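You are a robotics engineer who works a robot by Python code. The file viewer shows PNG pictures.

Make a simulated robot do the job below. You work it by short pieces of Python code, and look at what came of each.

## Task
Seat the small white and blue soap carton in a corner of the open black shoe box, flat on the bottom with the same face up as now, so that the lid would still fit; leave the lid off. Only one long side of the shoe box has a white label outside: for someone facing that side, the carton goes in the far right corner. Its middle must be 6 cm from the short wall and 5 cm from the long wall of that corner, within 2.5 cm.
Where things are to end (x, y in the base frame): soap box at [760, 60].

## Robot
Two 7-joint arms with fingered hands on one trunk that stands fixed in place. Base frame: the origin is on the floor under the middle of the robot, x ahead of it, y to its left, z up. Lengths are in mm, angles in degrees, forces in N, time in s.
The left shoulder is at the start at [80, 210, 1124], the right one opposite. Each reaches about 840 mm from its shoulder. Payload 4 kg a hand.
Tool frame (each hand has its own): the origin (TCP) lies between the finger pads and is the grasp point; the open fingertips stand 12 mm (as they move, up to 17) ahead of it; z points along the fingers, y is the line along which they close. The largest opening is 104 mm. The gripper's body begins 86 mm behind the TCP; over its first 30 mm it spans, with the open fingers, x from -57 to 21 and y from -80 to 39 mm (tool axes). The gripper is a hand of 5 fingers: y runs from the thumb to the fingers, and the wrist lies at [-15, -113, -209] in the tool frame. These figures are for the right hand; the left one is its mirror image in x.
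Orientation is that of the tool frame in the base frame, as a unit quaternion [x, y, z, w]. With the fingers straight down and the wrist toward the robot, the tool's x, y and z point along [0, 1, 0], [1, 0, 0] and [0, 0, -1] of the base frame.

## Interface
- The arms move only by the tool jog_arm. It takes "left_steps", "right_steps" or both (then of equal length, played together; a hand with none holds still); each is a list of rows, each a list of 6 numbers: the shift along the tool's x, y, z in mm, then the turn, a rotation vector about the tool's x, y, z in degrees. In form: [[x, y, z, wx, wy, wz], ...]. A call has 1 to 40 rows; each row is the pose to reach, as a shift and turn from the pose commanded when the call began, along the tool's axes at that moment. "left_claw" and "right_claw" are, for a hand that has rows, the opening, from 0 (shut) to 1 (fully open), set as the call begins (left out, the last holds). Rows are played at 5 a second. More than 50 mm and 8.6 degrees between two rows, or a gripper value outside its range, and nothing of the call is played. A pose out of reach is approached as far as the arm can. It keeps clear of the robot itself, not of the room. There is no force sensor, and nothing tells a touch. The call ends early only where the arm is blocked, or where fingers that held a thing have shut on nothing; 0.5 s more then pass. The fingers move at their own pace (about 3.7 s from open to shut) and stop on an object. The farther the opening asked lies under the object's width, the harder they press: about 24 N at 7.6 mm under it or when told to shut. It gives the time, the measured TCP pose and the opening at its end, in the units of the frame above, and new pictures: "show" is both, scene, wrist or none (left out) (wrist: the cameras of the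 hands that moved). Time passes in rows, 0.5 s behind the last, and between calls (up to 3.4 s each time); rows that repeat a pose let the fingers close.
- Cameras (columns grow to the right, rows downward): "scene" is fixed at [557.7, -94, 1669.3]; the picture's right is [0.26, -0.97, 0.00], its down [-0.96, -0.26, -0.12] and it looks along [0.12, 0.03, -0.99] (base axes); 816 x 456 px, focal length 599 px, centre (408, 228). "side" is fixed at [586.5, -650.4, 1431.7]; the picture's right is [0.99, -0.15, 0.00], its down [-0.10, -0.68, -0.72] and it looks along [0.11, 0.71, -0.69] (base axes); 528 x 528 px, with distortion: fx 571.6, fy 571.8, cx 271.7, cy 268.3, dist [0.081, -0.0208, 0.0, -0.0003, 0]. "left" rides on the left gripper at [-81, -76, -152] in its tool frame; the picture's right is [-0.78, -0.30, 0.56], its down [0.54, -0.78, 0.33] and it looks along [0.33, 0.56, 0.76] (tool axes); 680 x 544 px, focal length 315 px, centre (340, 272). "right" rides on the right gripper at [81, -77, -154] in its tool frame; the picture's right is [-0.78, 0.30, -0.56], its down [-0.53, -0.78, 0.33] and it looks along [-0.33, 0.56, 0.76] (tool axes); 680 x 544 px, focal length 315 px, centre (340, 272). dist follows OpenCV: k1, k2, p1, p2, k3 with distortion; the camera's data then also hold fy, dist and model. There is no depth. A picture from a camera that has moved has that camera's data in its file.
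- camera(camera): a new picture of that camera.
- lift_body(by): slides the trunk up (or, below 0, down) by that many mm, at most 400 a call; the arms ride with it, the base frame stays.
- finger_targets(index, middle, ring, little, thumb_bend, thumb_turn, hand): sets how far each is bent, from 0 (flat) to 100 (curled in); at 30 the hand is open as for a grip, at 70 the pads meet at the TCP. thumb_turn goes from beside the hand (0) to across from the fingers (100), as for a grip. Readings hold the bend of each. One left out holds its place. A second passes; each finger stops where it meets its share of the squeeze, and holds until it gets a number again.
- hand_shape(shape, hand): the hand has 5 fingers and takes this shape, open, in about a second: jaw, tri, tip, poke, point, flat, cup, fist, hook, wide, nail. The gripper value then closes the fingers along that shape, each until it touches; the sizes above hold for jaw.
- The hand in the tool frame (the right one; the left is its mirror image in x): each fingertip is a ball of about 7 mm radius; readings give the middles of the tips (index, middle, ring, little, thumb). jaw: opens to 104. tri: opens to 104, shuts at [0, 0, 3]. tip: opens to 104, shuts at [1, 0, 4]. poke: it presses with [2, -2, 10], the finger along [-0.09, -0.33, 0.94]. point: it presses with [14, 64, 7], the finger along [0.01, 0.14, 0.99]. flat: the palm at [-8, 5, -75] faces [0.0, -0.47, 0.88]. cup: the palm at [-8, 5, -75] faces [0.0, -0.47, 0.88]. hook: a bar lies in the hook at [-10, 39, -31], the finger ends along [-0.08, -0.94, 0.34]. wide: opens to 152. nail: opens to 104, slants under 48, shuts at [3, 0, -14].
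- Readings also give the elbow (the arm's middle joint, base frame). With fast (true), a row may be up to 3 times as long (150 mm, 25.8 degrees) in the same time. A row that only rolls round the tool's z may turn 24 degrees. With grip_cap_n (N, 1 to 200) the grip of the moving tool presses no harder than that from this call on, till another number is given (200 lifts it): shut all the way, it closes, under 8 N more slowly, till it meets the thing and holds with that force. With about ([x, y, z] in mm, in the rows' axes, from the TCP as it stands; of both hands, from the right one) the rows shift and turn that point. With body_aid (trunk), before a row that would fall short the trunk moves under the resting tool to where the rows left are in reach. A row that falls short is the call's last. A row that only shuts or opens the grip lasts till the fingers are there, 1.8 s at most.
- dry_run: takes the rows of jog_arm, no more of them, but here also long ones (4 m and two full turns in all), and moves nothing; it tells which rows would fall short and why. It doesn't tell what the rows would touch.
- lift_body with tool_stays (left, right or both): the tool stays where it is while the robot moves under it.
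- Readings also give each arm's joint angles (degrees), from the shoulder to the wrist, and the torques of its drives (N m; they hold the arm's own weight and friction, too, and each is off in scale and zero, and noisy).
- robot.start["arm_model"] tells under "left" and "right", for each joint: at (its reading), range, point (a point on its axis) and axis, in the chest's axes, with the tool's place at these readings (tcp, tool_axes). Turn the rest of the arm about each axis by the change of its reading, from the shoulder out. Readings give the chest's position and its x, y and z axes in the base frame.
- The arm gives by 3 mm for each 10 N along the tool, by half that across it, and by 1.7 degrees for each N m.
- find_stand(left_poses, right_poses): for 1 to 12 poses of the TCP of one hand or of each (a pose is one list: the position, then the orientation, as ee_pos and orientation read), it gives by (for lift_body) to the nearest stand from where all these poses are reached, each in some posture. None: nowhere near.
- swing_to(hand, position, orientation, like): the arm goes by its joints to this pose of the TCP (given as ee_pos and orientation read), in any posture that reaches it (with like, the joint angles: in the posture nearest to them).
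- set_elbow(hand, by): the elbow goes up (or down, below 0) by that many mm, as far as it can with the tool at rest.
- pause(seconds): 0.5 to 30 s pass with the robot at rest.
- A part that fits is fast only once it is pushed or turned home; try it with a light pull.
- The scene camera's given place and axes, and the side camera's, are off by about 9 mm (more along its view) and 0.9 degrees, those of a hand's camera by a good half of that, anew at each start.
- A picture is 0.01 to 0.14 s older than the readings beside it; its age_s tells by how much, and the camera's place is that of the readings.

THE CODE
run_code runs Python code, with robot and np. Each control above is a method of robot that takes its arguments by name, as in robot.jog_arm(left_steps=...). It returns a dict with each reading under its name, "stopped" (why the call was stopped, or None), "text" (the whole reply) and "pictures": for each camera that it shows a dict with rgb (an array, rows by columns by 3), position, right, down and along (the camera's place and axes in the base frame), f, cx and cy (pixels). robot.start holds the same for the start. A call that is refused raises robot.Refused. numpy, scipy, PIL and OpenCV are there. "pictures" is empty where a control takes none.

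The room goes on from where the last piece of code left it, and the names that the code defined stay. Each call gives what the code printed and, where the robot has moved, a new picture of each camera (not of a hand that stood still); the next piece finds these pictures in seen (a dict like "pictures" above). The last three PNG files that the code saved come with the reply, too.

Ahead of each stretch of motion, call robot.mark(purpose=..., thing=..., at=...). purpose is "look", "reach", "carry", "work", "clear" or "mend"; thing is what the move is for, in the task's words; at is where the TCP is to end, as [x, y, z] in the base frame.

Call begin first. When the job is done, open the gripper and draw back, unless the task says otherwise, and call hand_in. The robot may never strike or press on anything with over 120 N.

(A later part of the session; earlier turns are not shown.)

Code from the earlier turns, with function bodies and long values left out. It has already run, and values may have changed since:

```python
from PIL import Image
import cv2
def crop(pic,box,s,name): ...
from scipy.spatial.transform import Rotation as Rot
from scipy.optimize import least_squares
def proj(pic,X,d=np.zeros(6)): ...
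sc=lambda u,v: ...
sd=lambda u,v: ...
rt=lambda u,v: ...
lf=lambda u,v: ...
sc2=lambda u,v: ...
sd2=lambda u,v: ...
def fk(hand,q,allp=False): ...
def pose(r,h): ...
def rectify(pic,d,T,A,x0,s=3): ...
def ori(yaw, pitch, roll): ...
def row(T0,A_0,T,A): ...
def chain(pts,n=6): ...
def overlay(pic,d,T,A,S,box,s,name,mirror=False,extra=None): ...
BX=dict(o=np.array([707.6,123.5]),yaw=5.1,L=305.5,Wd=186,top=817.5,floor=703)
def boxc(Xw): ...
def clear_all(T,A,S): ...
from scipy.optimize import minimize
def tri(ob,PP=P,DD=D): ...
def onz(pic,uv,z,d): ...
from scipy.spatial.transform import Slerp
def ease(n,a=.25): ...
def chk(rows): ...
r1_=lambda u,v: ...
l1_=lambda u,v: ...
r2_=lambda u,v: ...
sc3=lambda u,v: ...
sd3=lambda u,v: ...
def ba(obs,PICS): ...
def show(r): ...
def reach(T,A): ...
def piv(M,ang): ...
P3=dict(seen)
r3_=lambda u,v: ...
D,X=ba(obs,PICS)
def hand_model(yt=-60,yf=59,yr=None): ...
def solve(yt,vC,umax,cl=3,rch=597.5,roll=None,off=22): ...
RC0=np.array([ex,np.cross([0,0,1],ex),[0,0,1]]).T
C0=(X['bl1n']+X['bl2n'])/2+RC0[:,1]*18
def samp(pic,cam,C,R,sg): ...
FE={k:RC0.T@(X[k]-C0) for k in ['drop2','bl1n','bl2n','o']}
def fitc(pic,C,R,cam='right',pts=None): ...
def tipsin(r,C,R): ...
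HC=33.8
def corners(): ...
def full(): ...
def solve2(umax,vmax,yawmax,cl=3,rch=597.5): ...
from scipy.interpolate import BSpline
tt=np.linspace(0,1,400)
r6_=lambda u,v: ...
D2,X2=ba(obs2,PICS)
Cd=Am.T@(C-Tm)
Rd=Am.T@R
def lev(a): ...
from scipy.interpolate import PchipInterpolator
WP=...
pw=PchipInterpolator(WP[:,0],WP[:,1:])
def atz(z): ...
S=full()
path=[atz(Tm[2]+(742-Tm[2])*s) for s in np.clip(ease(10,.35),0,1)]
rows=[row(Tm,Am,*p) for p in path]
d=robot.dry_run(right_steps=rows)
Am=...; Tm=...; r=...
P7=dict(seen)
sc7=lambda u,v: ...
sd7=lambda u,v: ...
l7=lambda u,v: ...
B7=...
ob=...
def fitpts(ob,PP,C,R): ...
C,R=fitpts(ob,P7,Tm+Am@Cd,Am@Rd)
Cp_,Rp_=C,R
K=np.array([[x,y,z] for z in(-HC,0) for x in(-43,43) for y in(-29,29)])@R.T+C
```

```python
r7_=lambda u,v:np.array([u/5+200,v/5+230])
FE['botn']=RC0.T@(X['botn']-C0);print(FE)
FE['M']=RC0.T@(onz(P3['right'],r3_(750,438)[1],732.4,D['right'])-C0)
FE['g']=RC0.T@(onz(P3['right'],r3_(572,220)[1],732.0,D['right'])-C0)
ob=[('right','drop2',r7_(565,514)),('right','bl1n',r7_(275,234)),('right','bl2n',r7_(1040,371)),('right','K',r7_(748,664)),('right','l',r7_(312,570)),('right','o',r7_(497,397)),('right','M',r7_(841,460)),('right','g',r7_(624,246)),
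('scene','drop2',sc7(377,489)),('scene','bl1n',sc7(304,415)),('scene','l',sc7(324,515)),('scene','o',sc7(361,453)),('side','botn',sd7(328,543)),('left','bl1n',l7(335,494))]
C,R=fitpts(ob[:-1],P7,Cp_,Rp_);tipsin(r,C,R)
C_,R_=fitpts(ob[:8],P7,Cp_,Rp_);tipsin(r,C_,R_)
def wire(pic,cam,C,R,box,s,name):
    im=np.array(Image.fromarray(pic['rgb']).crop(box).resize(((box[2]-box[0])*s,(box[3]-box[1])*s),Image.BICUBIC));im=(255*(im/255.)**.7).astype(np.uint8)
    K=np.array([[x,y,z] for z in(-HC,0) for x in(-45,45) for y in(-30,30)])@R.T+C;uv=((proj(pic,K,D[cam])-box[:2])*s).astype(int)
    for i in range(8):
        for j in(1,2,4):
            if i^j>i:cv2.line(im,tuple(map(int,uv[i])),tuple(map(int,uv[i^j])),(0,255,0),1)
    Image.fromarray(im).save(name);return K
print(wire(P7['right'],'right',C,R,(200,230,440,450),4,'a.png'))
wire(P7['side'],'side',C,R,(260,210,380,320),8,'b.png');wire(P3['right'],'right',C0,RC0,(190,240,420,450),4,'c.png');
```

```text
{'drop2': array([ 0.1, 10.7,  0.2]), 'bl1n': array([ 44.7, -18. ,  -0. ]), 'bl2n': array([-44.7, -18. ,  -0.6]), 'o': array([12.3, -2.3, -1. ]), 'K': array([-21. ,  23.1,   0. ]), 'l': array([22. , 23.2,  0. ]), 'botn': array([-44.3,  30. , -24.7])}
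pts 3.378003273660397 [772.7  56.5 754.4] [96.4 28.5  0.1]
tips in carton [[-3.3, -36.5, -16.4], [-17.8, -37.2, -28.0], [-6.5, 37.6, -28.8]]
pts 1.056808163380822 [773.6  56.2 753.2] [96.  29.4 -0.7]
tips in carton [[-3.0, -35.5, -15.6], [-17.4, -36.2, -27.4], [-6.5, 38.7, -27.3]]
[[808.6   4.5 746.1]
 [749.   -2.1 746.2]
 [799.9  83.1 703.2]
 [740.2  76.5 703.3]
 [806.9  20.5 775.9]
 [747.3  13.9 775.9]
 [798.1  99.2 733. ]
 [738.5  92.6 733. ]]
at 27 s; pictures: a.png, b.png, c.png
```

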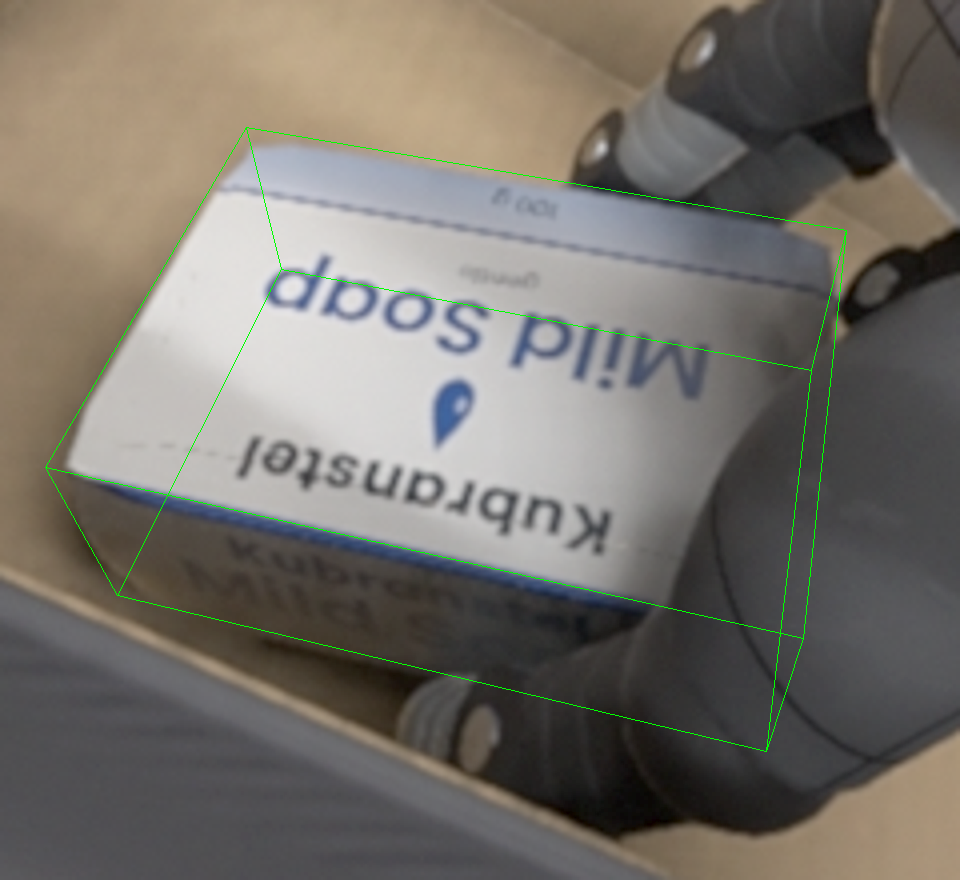

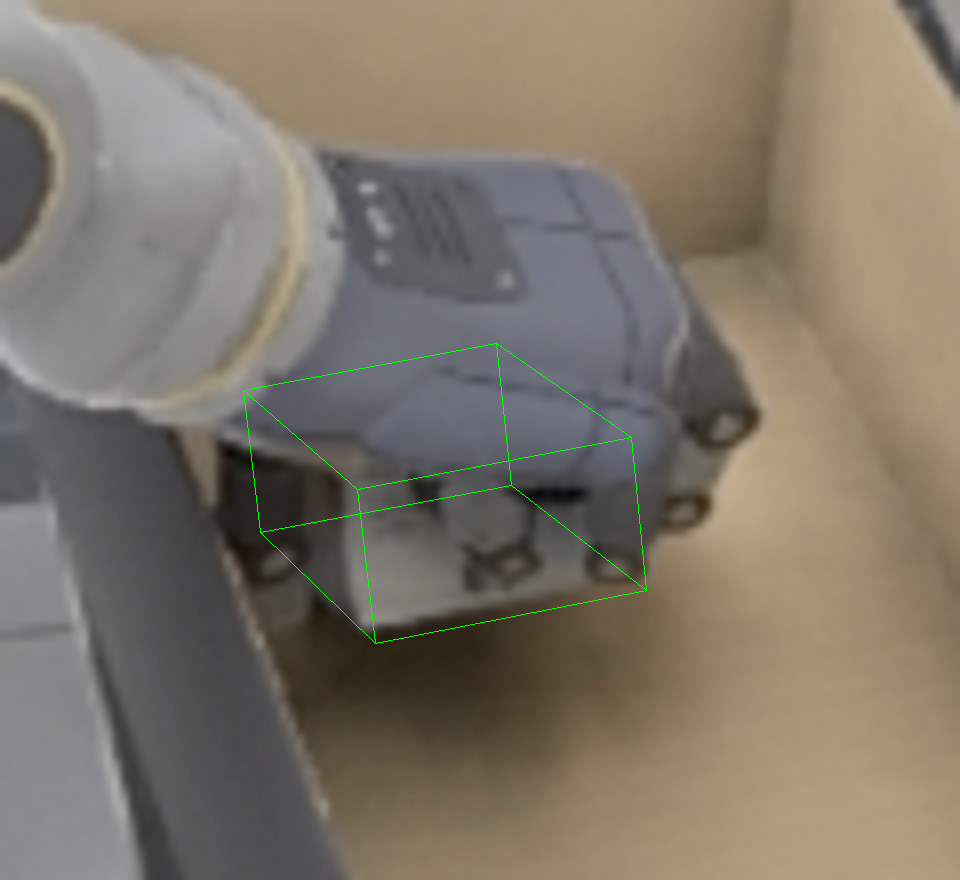

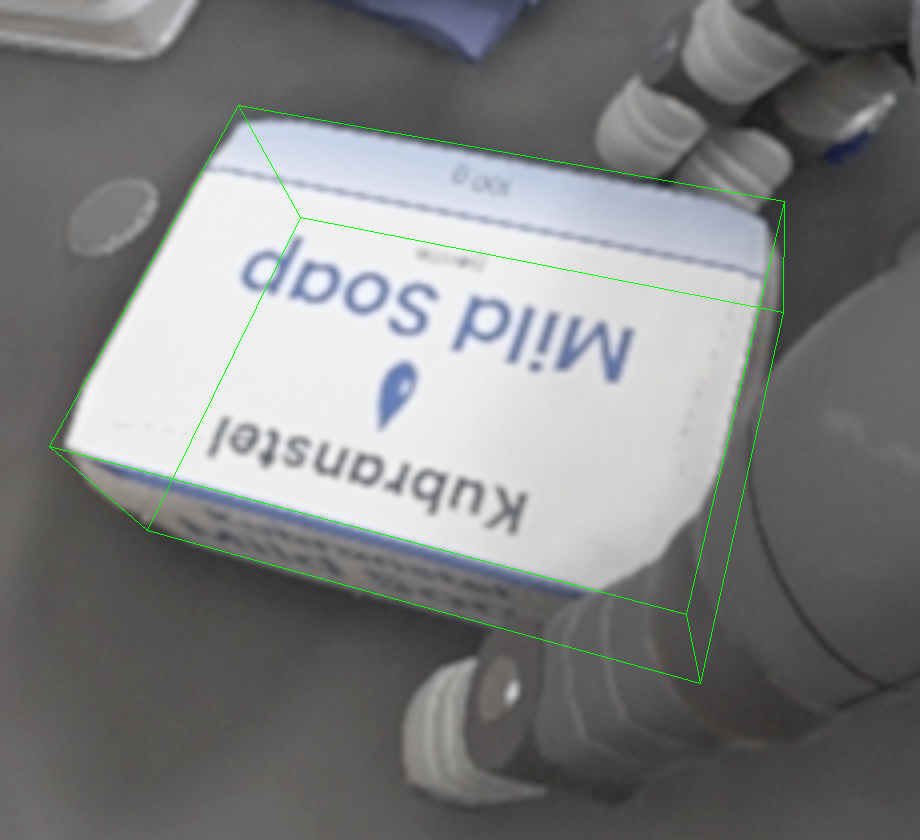

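```python
SH3=np.array(r['chest position'])+[76.6,-209.2,.8];SH=SH3[:2]
BX.update(o=np.array([696.2,141.]),yaw=5.15,top=815,floor=701.2)
Cm=(C+C_)/2;Rm=Rot.from_matrix([R,R_]).mean().as_matrix()
Cc=Am.T@(Cm-Tm);Rc=Am.T@Rm
z0=(corners()@Am.T+Tm)[2:4,2].mean();print('low edge now',z0,'reach now',reach(Tm,Am),'clear',clear_all(Tm,Am,full()).min())
def flatc(T,A):
    Kw=corners()@A.T+T;e=A@Rc[:,0];e[2]=0;e/=np.linalg.norm(e);return Kw[2:4].mean(0)-43*e,np.degrees(np.arctan2(e[1],e[0]))-90
print(flatc(Tm,Am))
def solve3(tg,ymax=6,cl=3.5,rch=597):
    S=full();K=corners();un=lambda p:(p[:3],ori(*p[3:]))
    f=lambda p:(K@un(p)[1].T+un(p)[0])[:4,2].mean()
    def c(p):
        T,A=un(p);Kw=K@A.T+T;m,ya=flatc(T,A)
        return np.r_[clear_all(T,A,S)-cl,rch-reach(T,A),tg[0]-m[0],m[1]-tg[1],Kw[:4,2]-z0,ymax-(ya-5.15),ymax+(ya-5.15)]
    s=minimize(f,[770,75,740,6,9,14],constraints={'type':'ineq','fun':c},bounds=[(740,810),(0,110),(705,780),(-15,35),(-5,25),(-10,40)],method='SLSQP',options={'maxiter':300})
    T,A=un(s.x);print(tg,s.x,'corners',(K@A.T+T)[:4,2]-z0,flatc(T,A),'minc %.1f'%c(s.x).min());return s.x
for tg in [(754,76),(756,76),(758,76),(756,73),(756,79)]:solve3(tg)
```

```text
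low edge now 703.454821177144 reach now 596.0847249321548 clear 13.51334761332868
(array([775.7,  34.8, 703.5]), np.float64(6.189027270870412))
(754, 76) [766.2  75.4 745.3  -3.9  -1.8  29.3] corners [29.5 39.5 16.4 26.4] (array([754. ,  82.3, 724.9]), np.float64(0.6314794725927158)) minc -0.0
(756, 76) [767.4  73.5 740.3   6.1   4.2  23.4] corners [30.1 34.4  7.9 12.2] (array([756. ,  76. , 713.5]), np.float64(9.279372620852726)) minc -0.0
(758, 76) [768.3  76.9 737.3   9.3   6.7  17.6] corners [31.6 33.5  1.   2.8] (array([758. ,  76. , 705.4]), np.float64(11.150000000003473)) minc -0.0
(756, 73) [767.6  70.3 739.8   4.8   3.4  23.4] corners [29.4 34.4  7.2 12.2] (array([756. ,  73. , 713.1]), np.float64(8.225341270100557)) minc -0.0
(756, 79) [767.3  76.7 740.8   7.1   4.9  23.5] corners [30.9 34.4  8.6 12.2] (array([756. ,  79. , 713.8]), np.float64(10.135922291933312)) minc 0.0
at 27 s; pictures: none, as the robot has not moved
```

```python
p=solve3((759,77),ymax=4)
Tf=p[:3];Afin=ori(*p[3:]);sl=Slerp([0,1],Rot.from_matrix([Am,Afin]));S=full()
path=[]
for s in np.clip(ease(8,.35),0,1):
    T=Tm+(Tf-Tm)*s**1.3+np.array([0,0,5*np.sin(np.pi*s**.8)]);path.append((T,sl(1-(1-s)**2).as_matrix()))
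for T,A in path:print(T,round(reach(T,A),1),round(clear_all(T,A,S).min(),1),(corners()@A.T+T)[2:4,2]-z0)
rows=[row(Tm,Am,*q) for q in path];d=robot.dry_run(right_steps=rows);print(d['text'])
if d['text'].startswith('every') and min(clear_all(*q,S).min() for q in path)>3 and (corners()@Afin.T+Tf)[2:4,2].min()-z0<2.5:
    robot.mark(purpose="carry",thing="soap carton",at=[float(v) for v in Tf.round()])
    r=robot.jog_arm(right_steps=rows);show(r)
    Tm,Am=pose(r,'right');print(Tm-path[-1][0],np.degrees(Rot.from_matrix(path[-1][1].T@Am).as_rotvec()))
```

```text
(759, 77) [769.2  78.1 737.1   7.4   6.8  16.6] corners [32.  33.9 -0.   1.9] (array([759. ,  77. , 704.4]), np.float64(9.149999999995487)) minc -0.0
[784.7  40.3 742.6] 596.2 13.8 [1.4 1.3]
[783.7  42.7 744.3] 596.6 13.4 [3.8 4.1]
[781.5  48.1 745.3] 597.1 12.3 [6.1 6.9]
[778.5  55.3 744.6] 597.4 10.5 [6.4 7.7]
[775.2  63.5 742.4] 597.4 8.3 [4.9 6.5]
[772.   71.4 739.6] 597.3 5.9 [2.4 4.2]
[769.9  76.4 737.7] 597.1 4.3 [0.6 2.5]
[769.2  78.1 737.1] 597.0 3.5 [-0.   1.9]
every row is in reach
right fingertips at the last pose, as now bent (base frame): [[795.0, 86.0, 736.0], [798.0, 69.0, 730.0], [755.0, 34.0, 778.0], [757.0, 23.0, 781.0], [722.0, 69.0, 728.0]]
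stopped None
clock 28.9
right_ee_pos [770.4, 75.3, 736.8]
right_width 59.0
right_bend [54.0, 53.0, 95.0, 95.0, 44.0, 99.0]
right_fingertips [[5.7, 27.9, 5.0], [-12.1, 27.0, 6.7], [-23.5, -13.6, -54.0], [-34.9, -13.5, -59.1], [-1.3, -46.1, 2.6]]
right_joint angles [-15.7, 83.7, -42.6, 10.6, 44.7, -44.7, 19.1]
right_joint torques [-0.14, 17.97, 0.44, 5.29, -0.05, 0.88, 0.03]
chest position [4.3, 1.1, 944.8]
[ 1.2 -2.8 -0.3] [-0.3 -0.3  0.1]
at 29 s; pictures: scene, right, side
```

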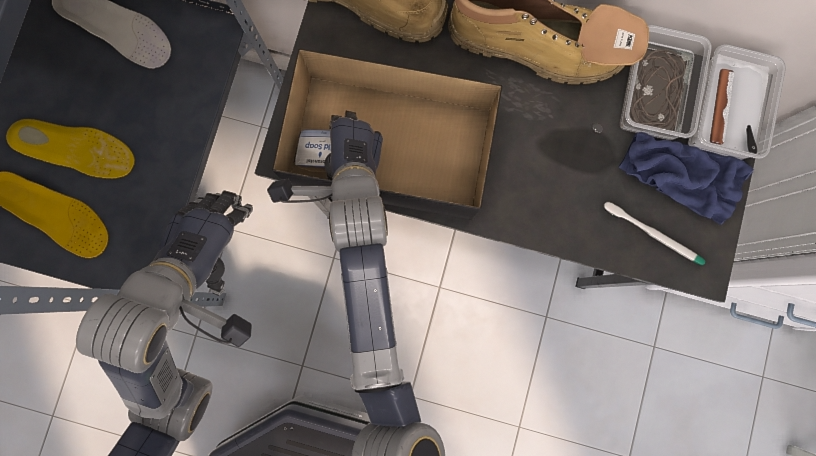

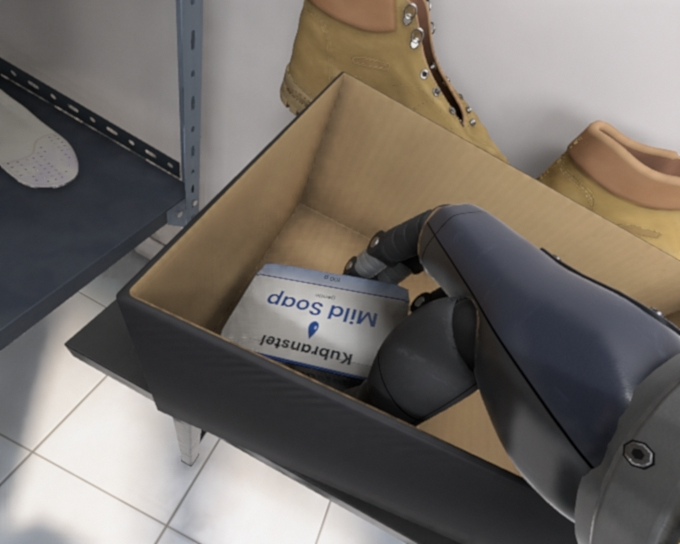

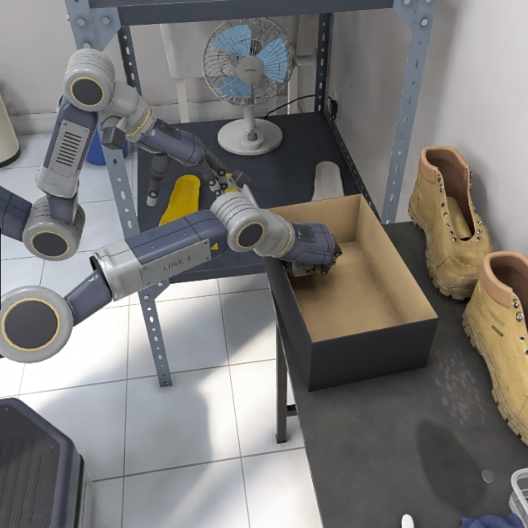

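```python
P8=dict(seen);print(flatc(Tm,Am))
robot.mark(purpose="clear",thing="soap carton",at=[float(v) for v in Tm.round()])
r=robot.finger_targets(hand='right',index=48,middle=48,thumb_bend=38);show(r)
Tm,Am=pose(r,'right')
```

```text
(array([760.2,  74.1, 703.8]), np.float64(8.844535854367123))
stopped None
clock 30.1
right_ee_pos [770.6, 75.4, 736.8]
right_width 70.2
right_bend [48.0, 48.0, 95.0, 95.0, 38.0, 100.0]
right_fingertips [[6.1, 35.0, 3.8], [-11.3, 35.8, 3.9], [-23.5, -13.6, -54.0], [-34.9, -13.5, -59.1], [-2.6, -50.2, 3.2]]
right_joint angles [-15.9, 83.9, -42.5, 9.9, 44.8, -44.6, 18.9]
right_joint torques [0.1, 17.85, 1.05, 4.89, -0.03, 0.99, -0.07]
chest position [4.2, 1.1, 944.8]
at 30 s; pictures: scene, right, side
```

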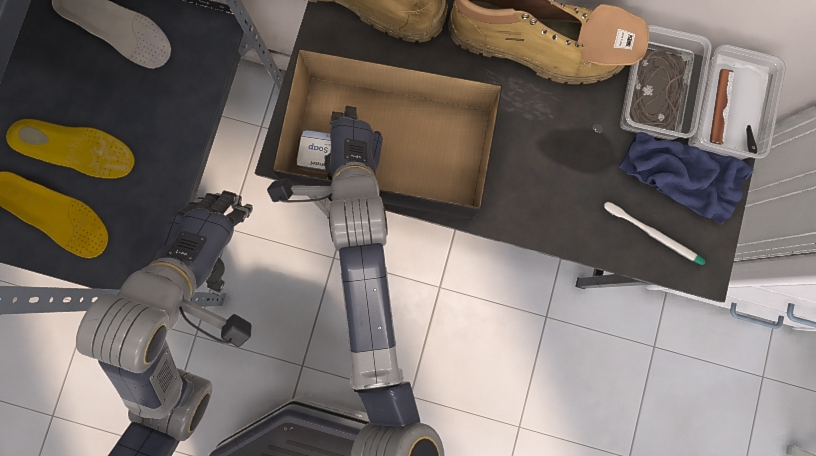

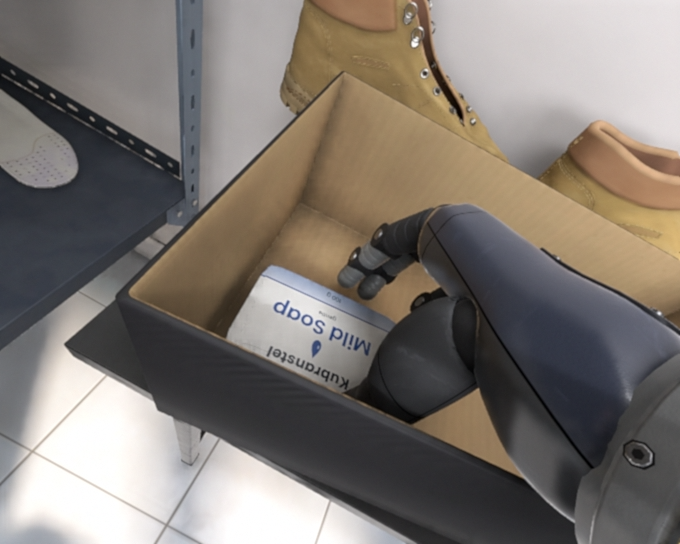

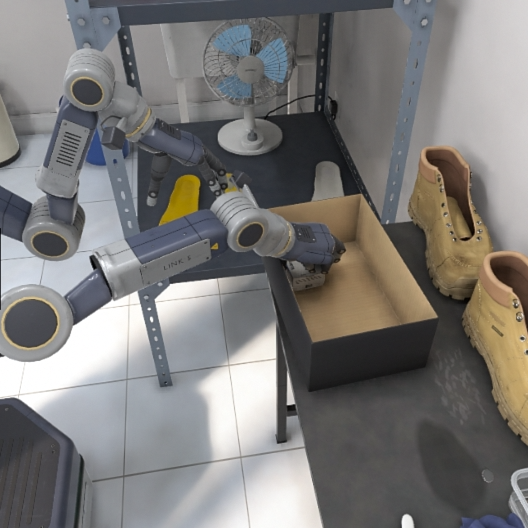

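```python
P9=dict(seen)
ob=[('right','drop2',(316,347)),('right','bl1n',(262,276)),('right','K',(345,383)),('right','l',(270,351)),('right','o',(307,320)),('right','M',(362,346)),('right','g',(329,294))]
C,R=fitpts(ob,P9,np.array([760,74,735.]),Rot.from_euler('z',98,degrees=True).as_matrix());tipsin(r,C,R)
dr=onz(P9['right'],(316,347),735,D['right']);print('drop',dr,'centre',dr-R@FE['drop2'],np.ravel(boxc(dr-R@FE['drop2'])))
Sh=hand_model(-50.2,35)
Te=np.array([690,-110,930.]);Ae=ori(0,8,8)
cp=np.array([Tm,Tm+[8,-4,45],[795,50,880],[755,-20,925],Te])
bs=BSpline([0,0,0,0,.5,1,1,1,1],cp,3);L=np.r_[0,np.cumsum(np.linalg.norm(np.diff(bs(tt),axis=0),axis=1))]
sl=Slerp([0,.3,1],Rot.from_matrix([Am,ori(7,13,16),Ae]))
path=[(bs(np.interp(s*L[-1],L,tt)),sl(s).as_matrix()) for s in np.clip(ease(16,.35),0,1)]
for T,A in path:print(T,round(reach(T,A),1),round(clear_all(T,A,Sh).min(),1),((np.array(r['right_fingertips'])[4]@A.T+T-C)@R))
rows=[row(Tm,Am,*q) for q in path];print(chk(rows),robot.dry_run(right_steps=rows)['text'])
```

```text
pts 2.9474430459599716 [762.4  86.4 733.4] [97.   2.4 -3. ]
tips in carton [[-5.1, -42.0, 3.4], [-21.6, -43.2, -2.2], [-13.5, 42.9, -4.9]]
drop [750.5  85.6 735. ] centre [761.2  86.8 735.3] [59.8 59.8]
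[771.1  75.1 739.6] 596.5 5.3 [-13.9  42.2  -2.3]
[772.6  74.3 747.9] 595.8 6.3 [-15.2  40.4   5.5]
[774.9  72.5 761.8] 594.6 7.8 [-17.8  37.4  18.4]
[777.9  69.2 781.1] 592.8 10.0 [-22.1  33.7  36.3]
[781.   63.5 805.8] 590.1 13.8 [-29.1  29.8  59.2]
[782.9  53.9 834.8] 586.0 21.2 [-39.9  27.3  86.4]
[781.4  40.  863.3] 586.4 35.5 [-54.1  29.2 115. ]
[774.9  21.1 887.8] 581.8 54.6 [-72.3  36.9 139.9]
[762.8  -2.2 905.4] 571.0 70.4 [-94.  51. 158.]
[747.2 -27.5 916.5] 556.2 82.8 [-116.9   69.1  169.7]
[730.6 -52.4 923.1] 540.2 93.8 [-139.2   88.4  177. ]
[716.2 -73.2 926.6] 526.5 103.4 [-157.6  105.   181.1]
[704.8 -89.3 928.5] 515.7 107.7 [-171.8  118.3  183.4]
[ 696.6 -100.8  929.4] 508.0 107.2 [-181.9  127.8  184.7]
[ 691.7 -107.7  929.9] 503.4 107.2 [-187.9  133.6  185.3]
[ 690. -110.  930.] 501.9 107.2 [-189.9  135.5  185.5]
(np.float64(31.691409530142835), np.float64(1.728085903289033)) every row is in reach
right fingertips at the last pose, as now bent (base frame): [[725.0, -104.0, 930.0], [727.0, -121.0, 928.0], [670.0, -142.0, 976.0], [669.0, -154.0, 980.0], [641.0, -113.0, 919.0]]
at 30 s; pictures: scene, side
```

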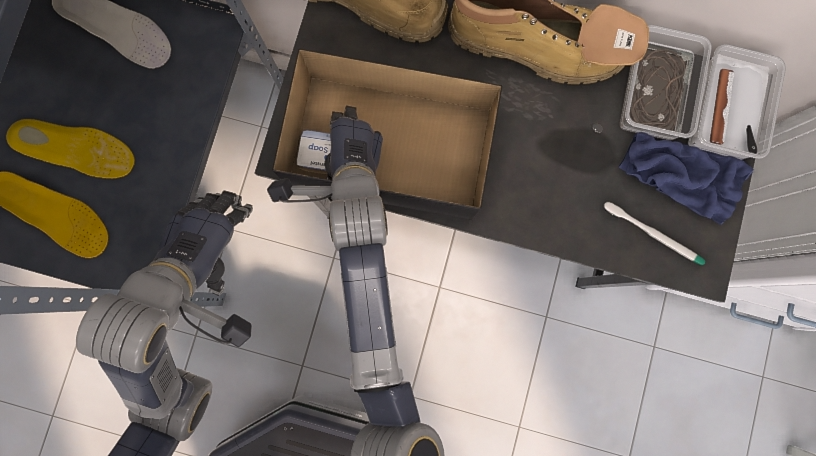

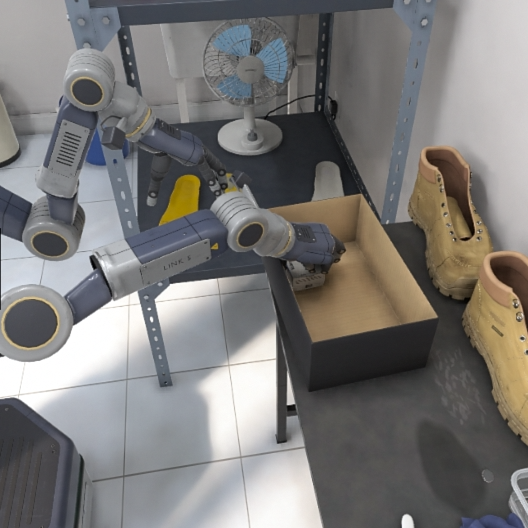

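```python
F=np.array(r['right_fingertips']);BX.update(o=np.array([694.6,141.]),L=307.)
print('NR in box coords',np.ravel(boxc(B7['NR'][0])),np.ravel(boxc(B7['FR'][0])))
def gap(yaw):
    u,v=boxc(F[[1,4]]@ori(yaw,10,-14).T+[800,-130,799]);return (v[0]+7.3)-(v[1]+8)
from scipy.optimize import brentq
yw=brentq(gap,0,25);Ap=ori(yw,10,-14);Tc=np.array([804,-130,798.])
ev=np.array([np.sin(np.radians(5.15)),-np.cos(np.radians(5.15)),0])
Tc=Tc+ev*(305-7.3-boxc(F[1]@Ap.T+Tc)[1][0]);Tp=Tc+np.array([3,-17,0])
print(yw,Tc,reach(Tp,Ap),F@Ap.T+Tc,boxc(F@Ap.T+Tc))
ca=clear_all(Tc,Ap,Sh);print([(Sh[i,:3].round().tolist(),round(ca[i],1)) for i in np.argsort(ca)[:22]])
Tpre=Tc-ev*12
cp=np.array([Tm,Tm+[7,-4,40],[790,45,806],[800,-50,802],Tpre])
bs=BSpline([0,0,0,0,.5,1,1,1,1],cp,3);L=np.r_[0,np.cumsum(np.linalg.norm(np.diff(bs(tt),axis=0),axis=1))]
sl=Slerp([0,.25,1],Rot.from_matrix([Am,ori(8,11.5,13),Ap]))
path=[(bs(np.interp(s*L[-1],L,tt)),sl(s).as_matrix()) for s in np.clip(ease(14,.3),0,1)]
path=path[:-2]+[(Tpre,Ap),(Tc-ev*5,Ap)]+[(Tc+(Tp-Tc)*s,Ap) for s in(.05,.35,.65,.88,1)]
for T,A in path:print(T,round(reach(T,A),1),round(clear_all(T,A,Sh).min(),1),((F[4]@A.T+T-C)@R))
rows=[row(Tm,Am,*q) for q in path];print(chk(rows),robot.dry_run(right_steps=rows)['text'])
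```

```text
NR in box coords [ -0.3 307.2] [187.2 306.7]
10.49980525437512 [ 804.8 -139.4  798. ] 579.7963056283156 [[ 838.7 -128.   799. ]
 [ 841.9 -144.6  803.2]
 [ 783.5 -153.2  852.8]
 [ 784.1 -163.1  860.4]
 [ 757.3 -151.6  786.8]] (array([119.4, 121. ,  62.2,  61.8,  36.1]), array([280.9, 297.7, 301. , 310.9, 297. ]))
[([-11.0, 35.0, 4.0], np.float64(0.9)), ([-11.0, 38.0, -0.0], np.float64(1.9)), ([-11.0, 40.0, -5.0], np.float64(2.9)), ([1.0, -50.0, 3.0], np.float64(4.0)), ([-11.0, 42.0, -9.0], np.float64(4.1)), ([1.0, -50.0, -1.0], np.float64(4.6)), ([1.0, -51.0, -4.0], np.float64(5.2)), ([0.0, -51.0, -8.0], np.float64(5.7)), ([0.0, -51.0, -12.0], np.float64(6.3)), ([-11.0, 45.0, -14.0], np.float64(6.6)), ([0.0, -51.0, -15.0], np.float64(6.9)), ([0.0, -51.0, -19.0], np.float64(7.4)), ([0.0, -50.0, -24.0], np.float64(8.3)), ([0.0, -49.0, -30.0], np.float64(9.3)), ([-11.0, 46.0, -20.0], np.float64(10.5)), ([-25.0, -10.0, -33.0], np.float64(10.8)), ([-37.0, -4.0, -25.0], np.float64(10.8)), ([0.0, -48.0, -35.0], np.float64(11.5)), ([-26.0, -4.0, -33.0], np.float64(11.8)), ([-36.0, -7.0, -29.0], np.float64(12.7)), ([-26.0, 3.0, -33.0], np.float64(12.9)), ([-38.0, 2.0, -28.0], np.float64(13.8))]
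[771.1  75.1 739.7] 596.5 6.8 [-14.   42.2  -2.2]
[772.7  73.9 748.3] 595.6 7.8 [-15.8  40.2   5.7]
[775.7  70.5 762.4] 594.3 9.7 [-20.3  36.8  18.5]
[780.6  61.3 780.1] 592.1 13.1 [-31.   31.9  34.3]
[786.5  41.9 793.7] 590.5 17.6 [-52.   27.6  46.1]
[791.1  18.2 799.3] 590.5 20.6 [-76.8  25.7  50.9]
[794.5  -6.3 801.4] 589.3 22.0 [-102.1   25.3   52.1]
[797.2 -31.  801.7] 587.6 22.5 [-127.5   25.7   51.7]
[799.3 -55.7 801.2] 585.6 22.3 [-152.7   26.6   50.6]
[801.1 -80.3 800.3] 583.5 21.8 [-177.8   28.    49. ]
[ 802.4 -100.9  799.3] 581.7 18.3 [-198.8   29.4   47.6]
[ 803.2 -115.6  798.6] 580.5 9.0 [-213.7   30.4   46.5]
[ 803.8 -127.4  798. ] 579.5 7.0 [-225.6   31.3   45.7]
[ 804.4 -134.4  798. ] 579.1 5.9 [-232.6   31.6   45.4]
[ 805.  -140.2  798. ] 578.9 0.1 [-238.5   31.7   45.2]
[ 805.9 -145.3  798. ] 579.1 -5.1 [-243.7   31.4   44.9]
[ 806.8 -150.4  798. ] 579.4 -7.5 [-248.8   31.2   44.7]
[ 807.5 -154.3  798. ] 579.7 -8.3 [-252.8   31.    44.5]
[ 807.8 -156.4  798. ] 579.8 -8.9 [-254.9   30.9   44.4]
(np.float64(24.818576215498787), np.float64(3.6308063821362335)) every row is in reach
right fingertips at the last pose, as now bent (base frame): [[842.0, -145.0, 797.0], [845.0, -162.0, 801.0], [786.0, -171.0, 851.0], [787.0, -181.0, 858.0], [760.0, -168.0, 785.0]]
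at 30 s; pictures: scene, side
```

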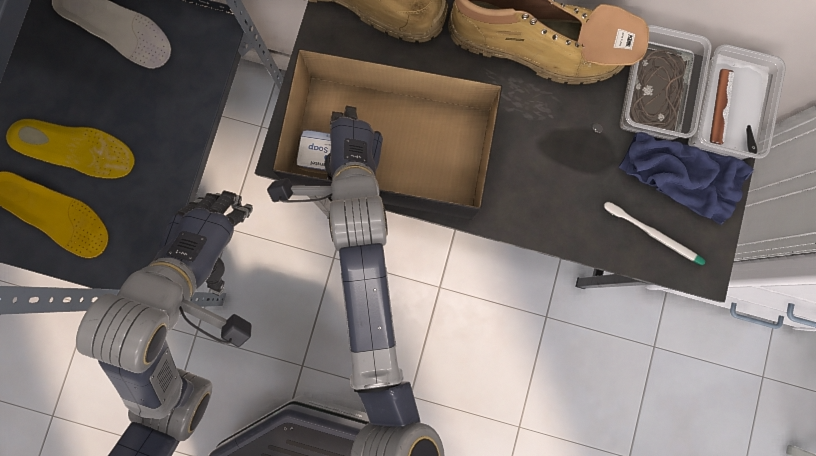

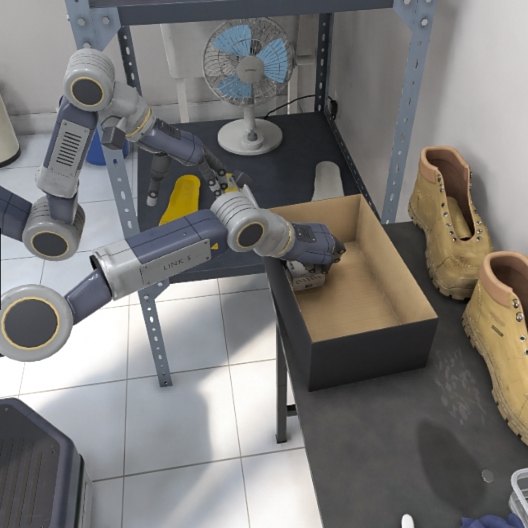

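```python
robot.mark(purpose="mend",thing="shoe box",at=[float(v) for v in Tp.round()])
r=robot.jog_arm(right_steps=rows);show(r)
Tm,Am=pose(r,'right');print(Tm-Tp)
```

```text
stopped None
clock 34.3
right_ee_pos [807.9, -156.1, 796.0]
right_width 70.0
right_bend [48.0, 48.0, 95.0, 95.0, 39.0, 100.0]
right_fingertips [[6.1, 35.0, 3.8], [-12.7, 35.5, 4.3], [-23.5, -13.6, -54.0], [-34.9, -13.5, -59.1], [-1.4, -49.3, 3.2]]
right_joint angles [3.9, 86.2, -52.6, 24.9, 35.6, -55.5, 6.3]
right_joint torques [0.71, 16.93, 1.28, 4.15, -0.5, 0.82, -0.03]
chest position [4.3, 0.7, 944.5]
[ 0.1  0.3 -2. ]
at 34 s; pictures: scene, right, side
```

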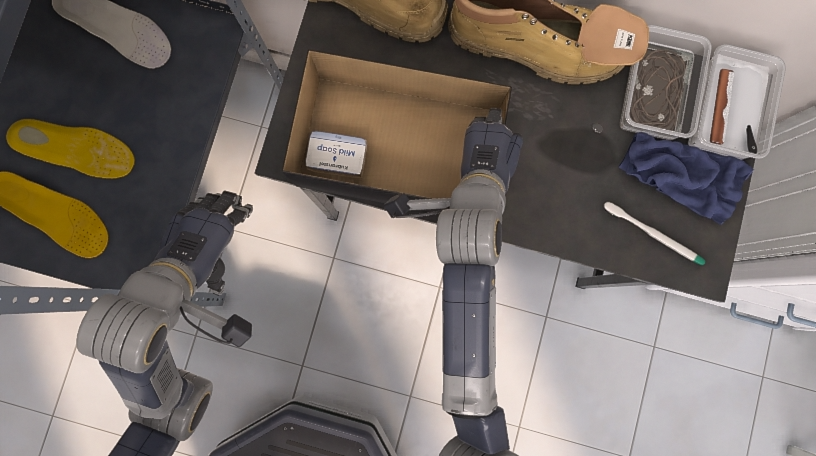

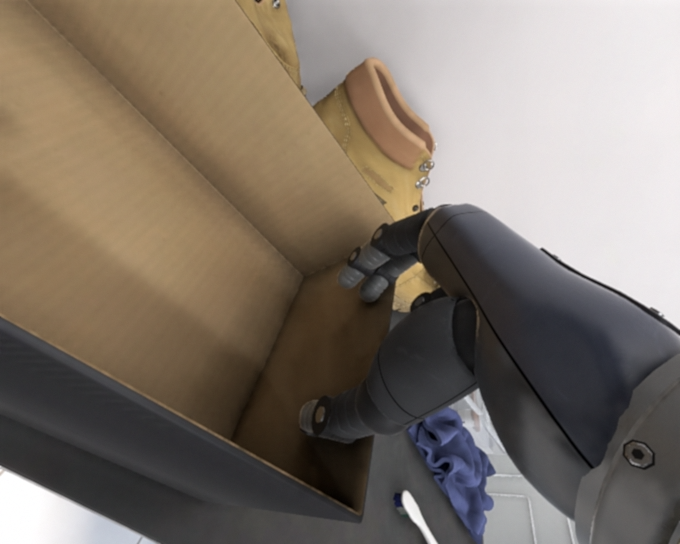

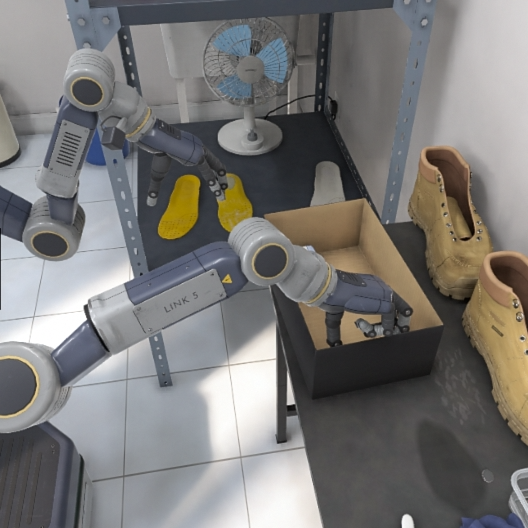

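```python
Te=np.array([600,-215,925.]);Ae=ori(0,3,0)
robot.mark(purpose="clear",thing="shoe box",at=Te.tolist())
T1=np.array([795,-146,868.]);A1=ori(8,9,-10);sl=Slerp([0,1],Rot.from_matrix([Am,A1]));Cp=Tm+[0,16,12]
path=[((1-s)**2*Tm+2*s*(1-s)*Cp+s*s*T1,sl(s*s).as_matrix()) for s in [.12,.35,.6,.82,1]]
r=robot.jog_arm(right_steps=[row(Tm,Am,*q) for q in path]);Tm,Am=pose(r,'right');print(r['stopped'],Tm)
if r['stopped'] is None and Tm[2]>860:
    sl=Slerp([0,1],Rot.from_matrix([Am,Ae]));Cp=np.array([760,-155,925.])
    path=[((1-s)**2*Tm+2*s*(1-s)*Cp+s*s*Te,sl(s).as_matrix()) for s in np.clip(ease(9),0,1)]
    r=robot.jog_arm(right_steps=[row(Tm,Am,*q) for q in path],right_claw=1);show(r)
```

```text
None [ 795.2 -146.7  867.4]
stopped None
clock 38.8
right_ee_pos [601.9, -216.9, 926.5]
right_width 102.2
right_bend [30.0, 30.0, 30.0, 30.0, 30.0, 97.0]
right_fingertips [[6.8, 57.7, 2.5], [-11.4, 58.6, 3.9], [-28.1, 60.0, -0.4], [-43.2, 56.7, -19.1], [0.4, -58.9, 1.7]]
right_joint angles [31.7, 87.0, -42.4, 79.4, 49.7, -101.6, 27.1]
right_joint torques [-0.21, 13.28, 3.83, 1.36, -0.56, 0.88, -0.05]
chest position [2.7, -1.3, 943.3]
at 39 s; pictures: scene, right, side
```

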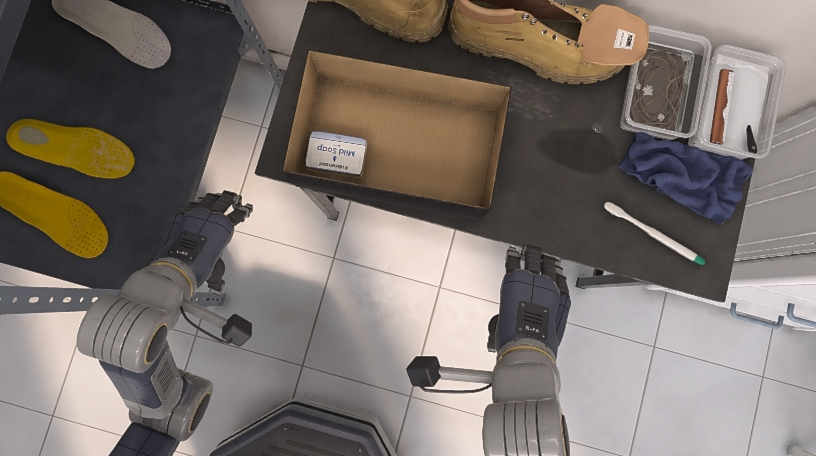

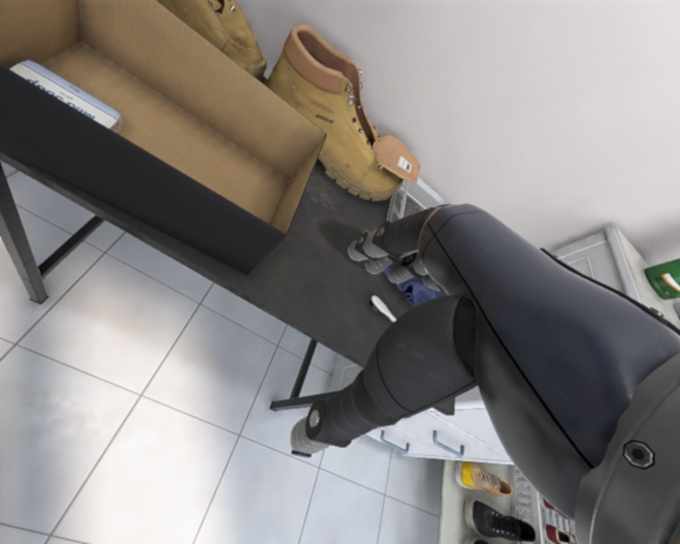

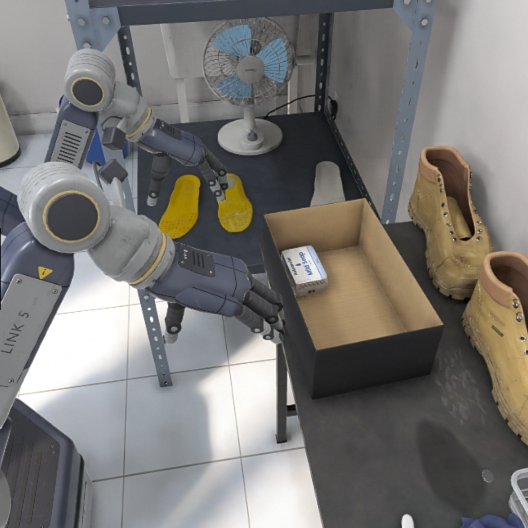

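```python
PF={k:robot.camera(camera=k)['pictures'][k] for k in ['scene','side']}
crop(PF['scene'],(270,30,540,230),4,'a.png')
crop(PF['side'],(255,185,465,410),5,'b.png')
```

```text
at 39 s; pictures: a.png, b.png
```

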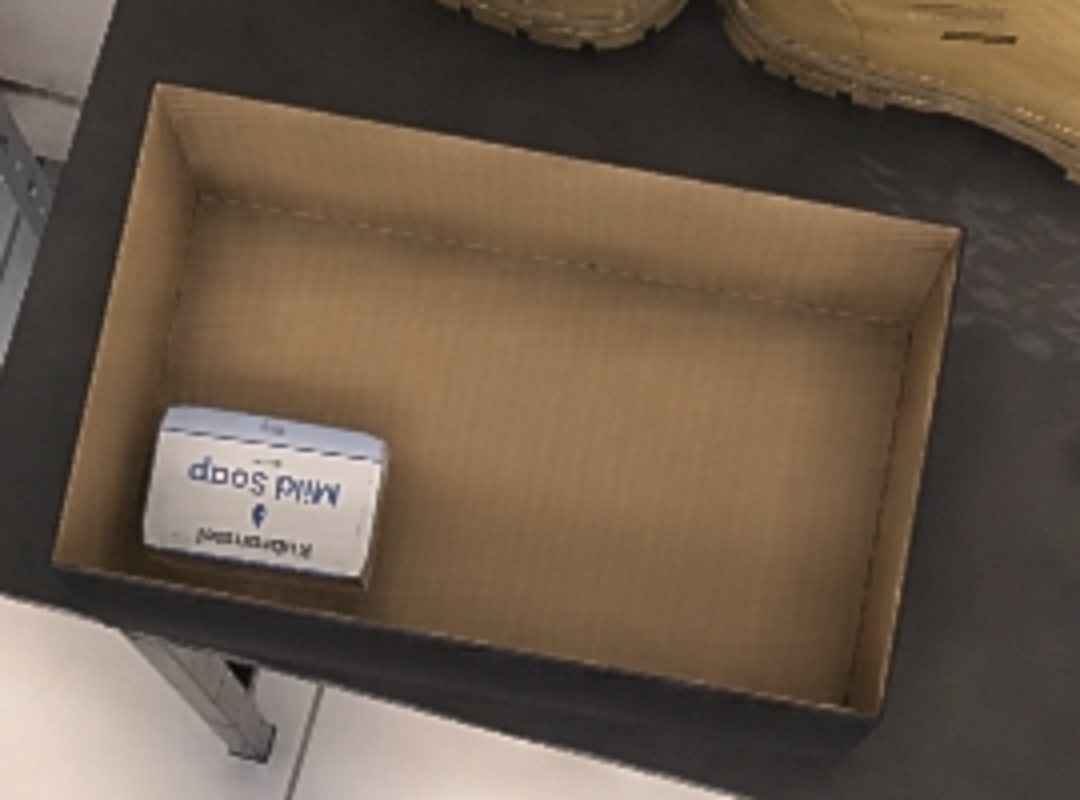

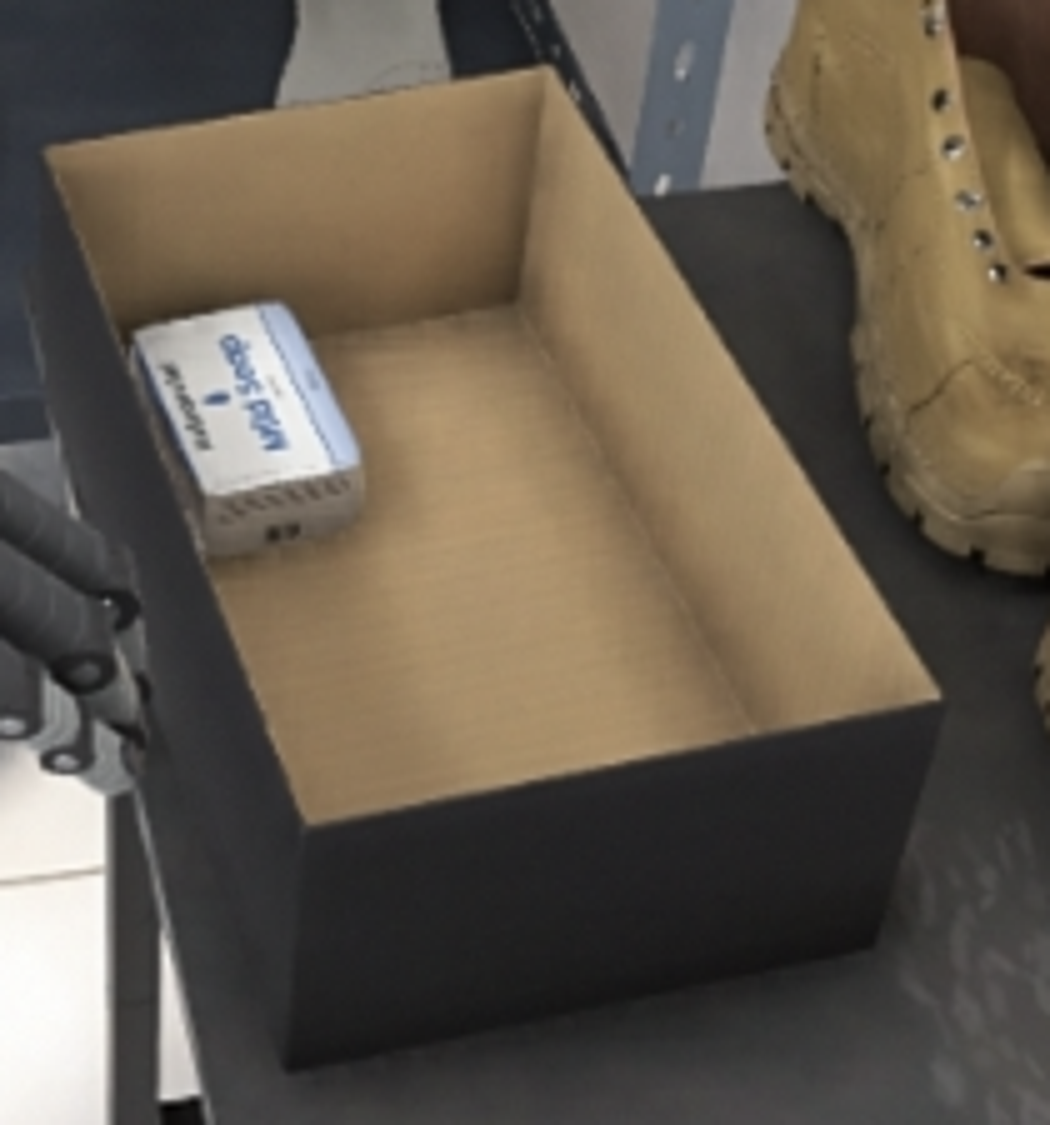

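```python
Q={k:tri(v,PF,D2)[0] for k,v in {'NL':[sc(54,564),sd(45,149)],'NR':[sc(880,714),sd(305,828)],'FL':[sc(155,83),sd(552,66)],'drop':[sc(260,515),sd(218,399)],'b1':[sc(160,430),sd(257,305)],'b2':[sc(383,462),sd(335,472)],'c2':[sc(362,577),sd(206,496)]}.items()}
print(Q)
e=Q['b1']-Q['b2'];e/=np.linalg.norm(e);cen=Q['drop']-10.7*np.cross([0,0,1],e)
ev_=(Q['NR']-Q['NL']);ev_/=np.linalg.norm(ev_);eu=(Q['FL']-Q['NL']);eu/=np.linalg.norm(eu)
print('centre',cen,'from long wall',(cen-Q['NL'])[:2]@eu[:2]-1.5,'from short wall',(cen-Q['NL'])[:2]@ev_[:2]-1.5,'box shift',Q['NL']-X2['NL'],Q['NR']-X2['NR'])
```

```text
{'NL': array([696.8, 126.5, 813.9]), 'NR': array([ 724.3, -178.8,  814.9]), 'FL': array([883.3, 144.5, 814.5]), 'drop': array([750.7,  73. , 736.4]), 'b1': array([774.1, 122. , 734.7]), 'b2': array([784.8,  32. , 735.1]), 'c2': array([737.6,  26.8, 735.6])}
centre [761.3  74.3 736.4] from long wall 57.69821836200968 from short wall 56.26732299181493 box shift [-8.7  4.  -0.2] [-8.8  3.5  0.3]
at 39 s; pictures: none, as the robot has not moved
```

Request:
hand_in()

```text
Handed in.
```

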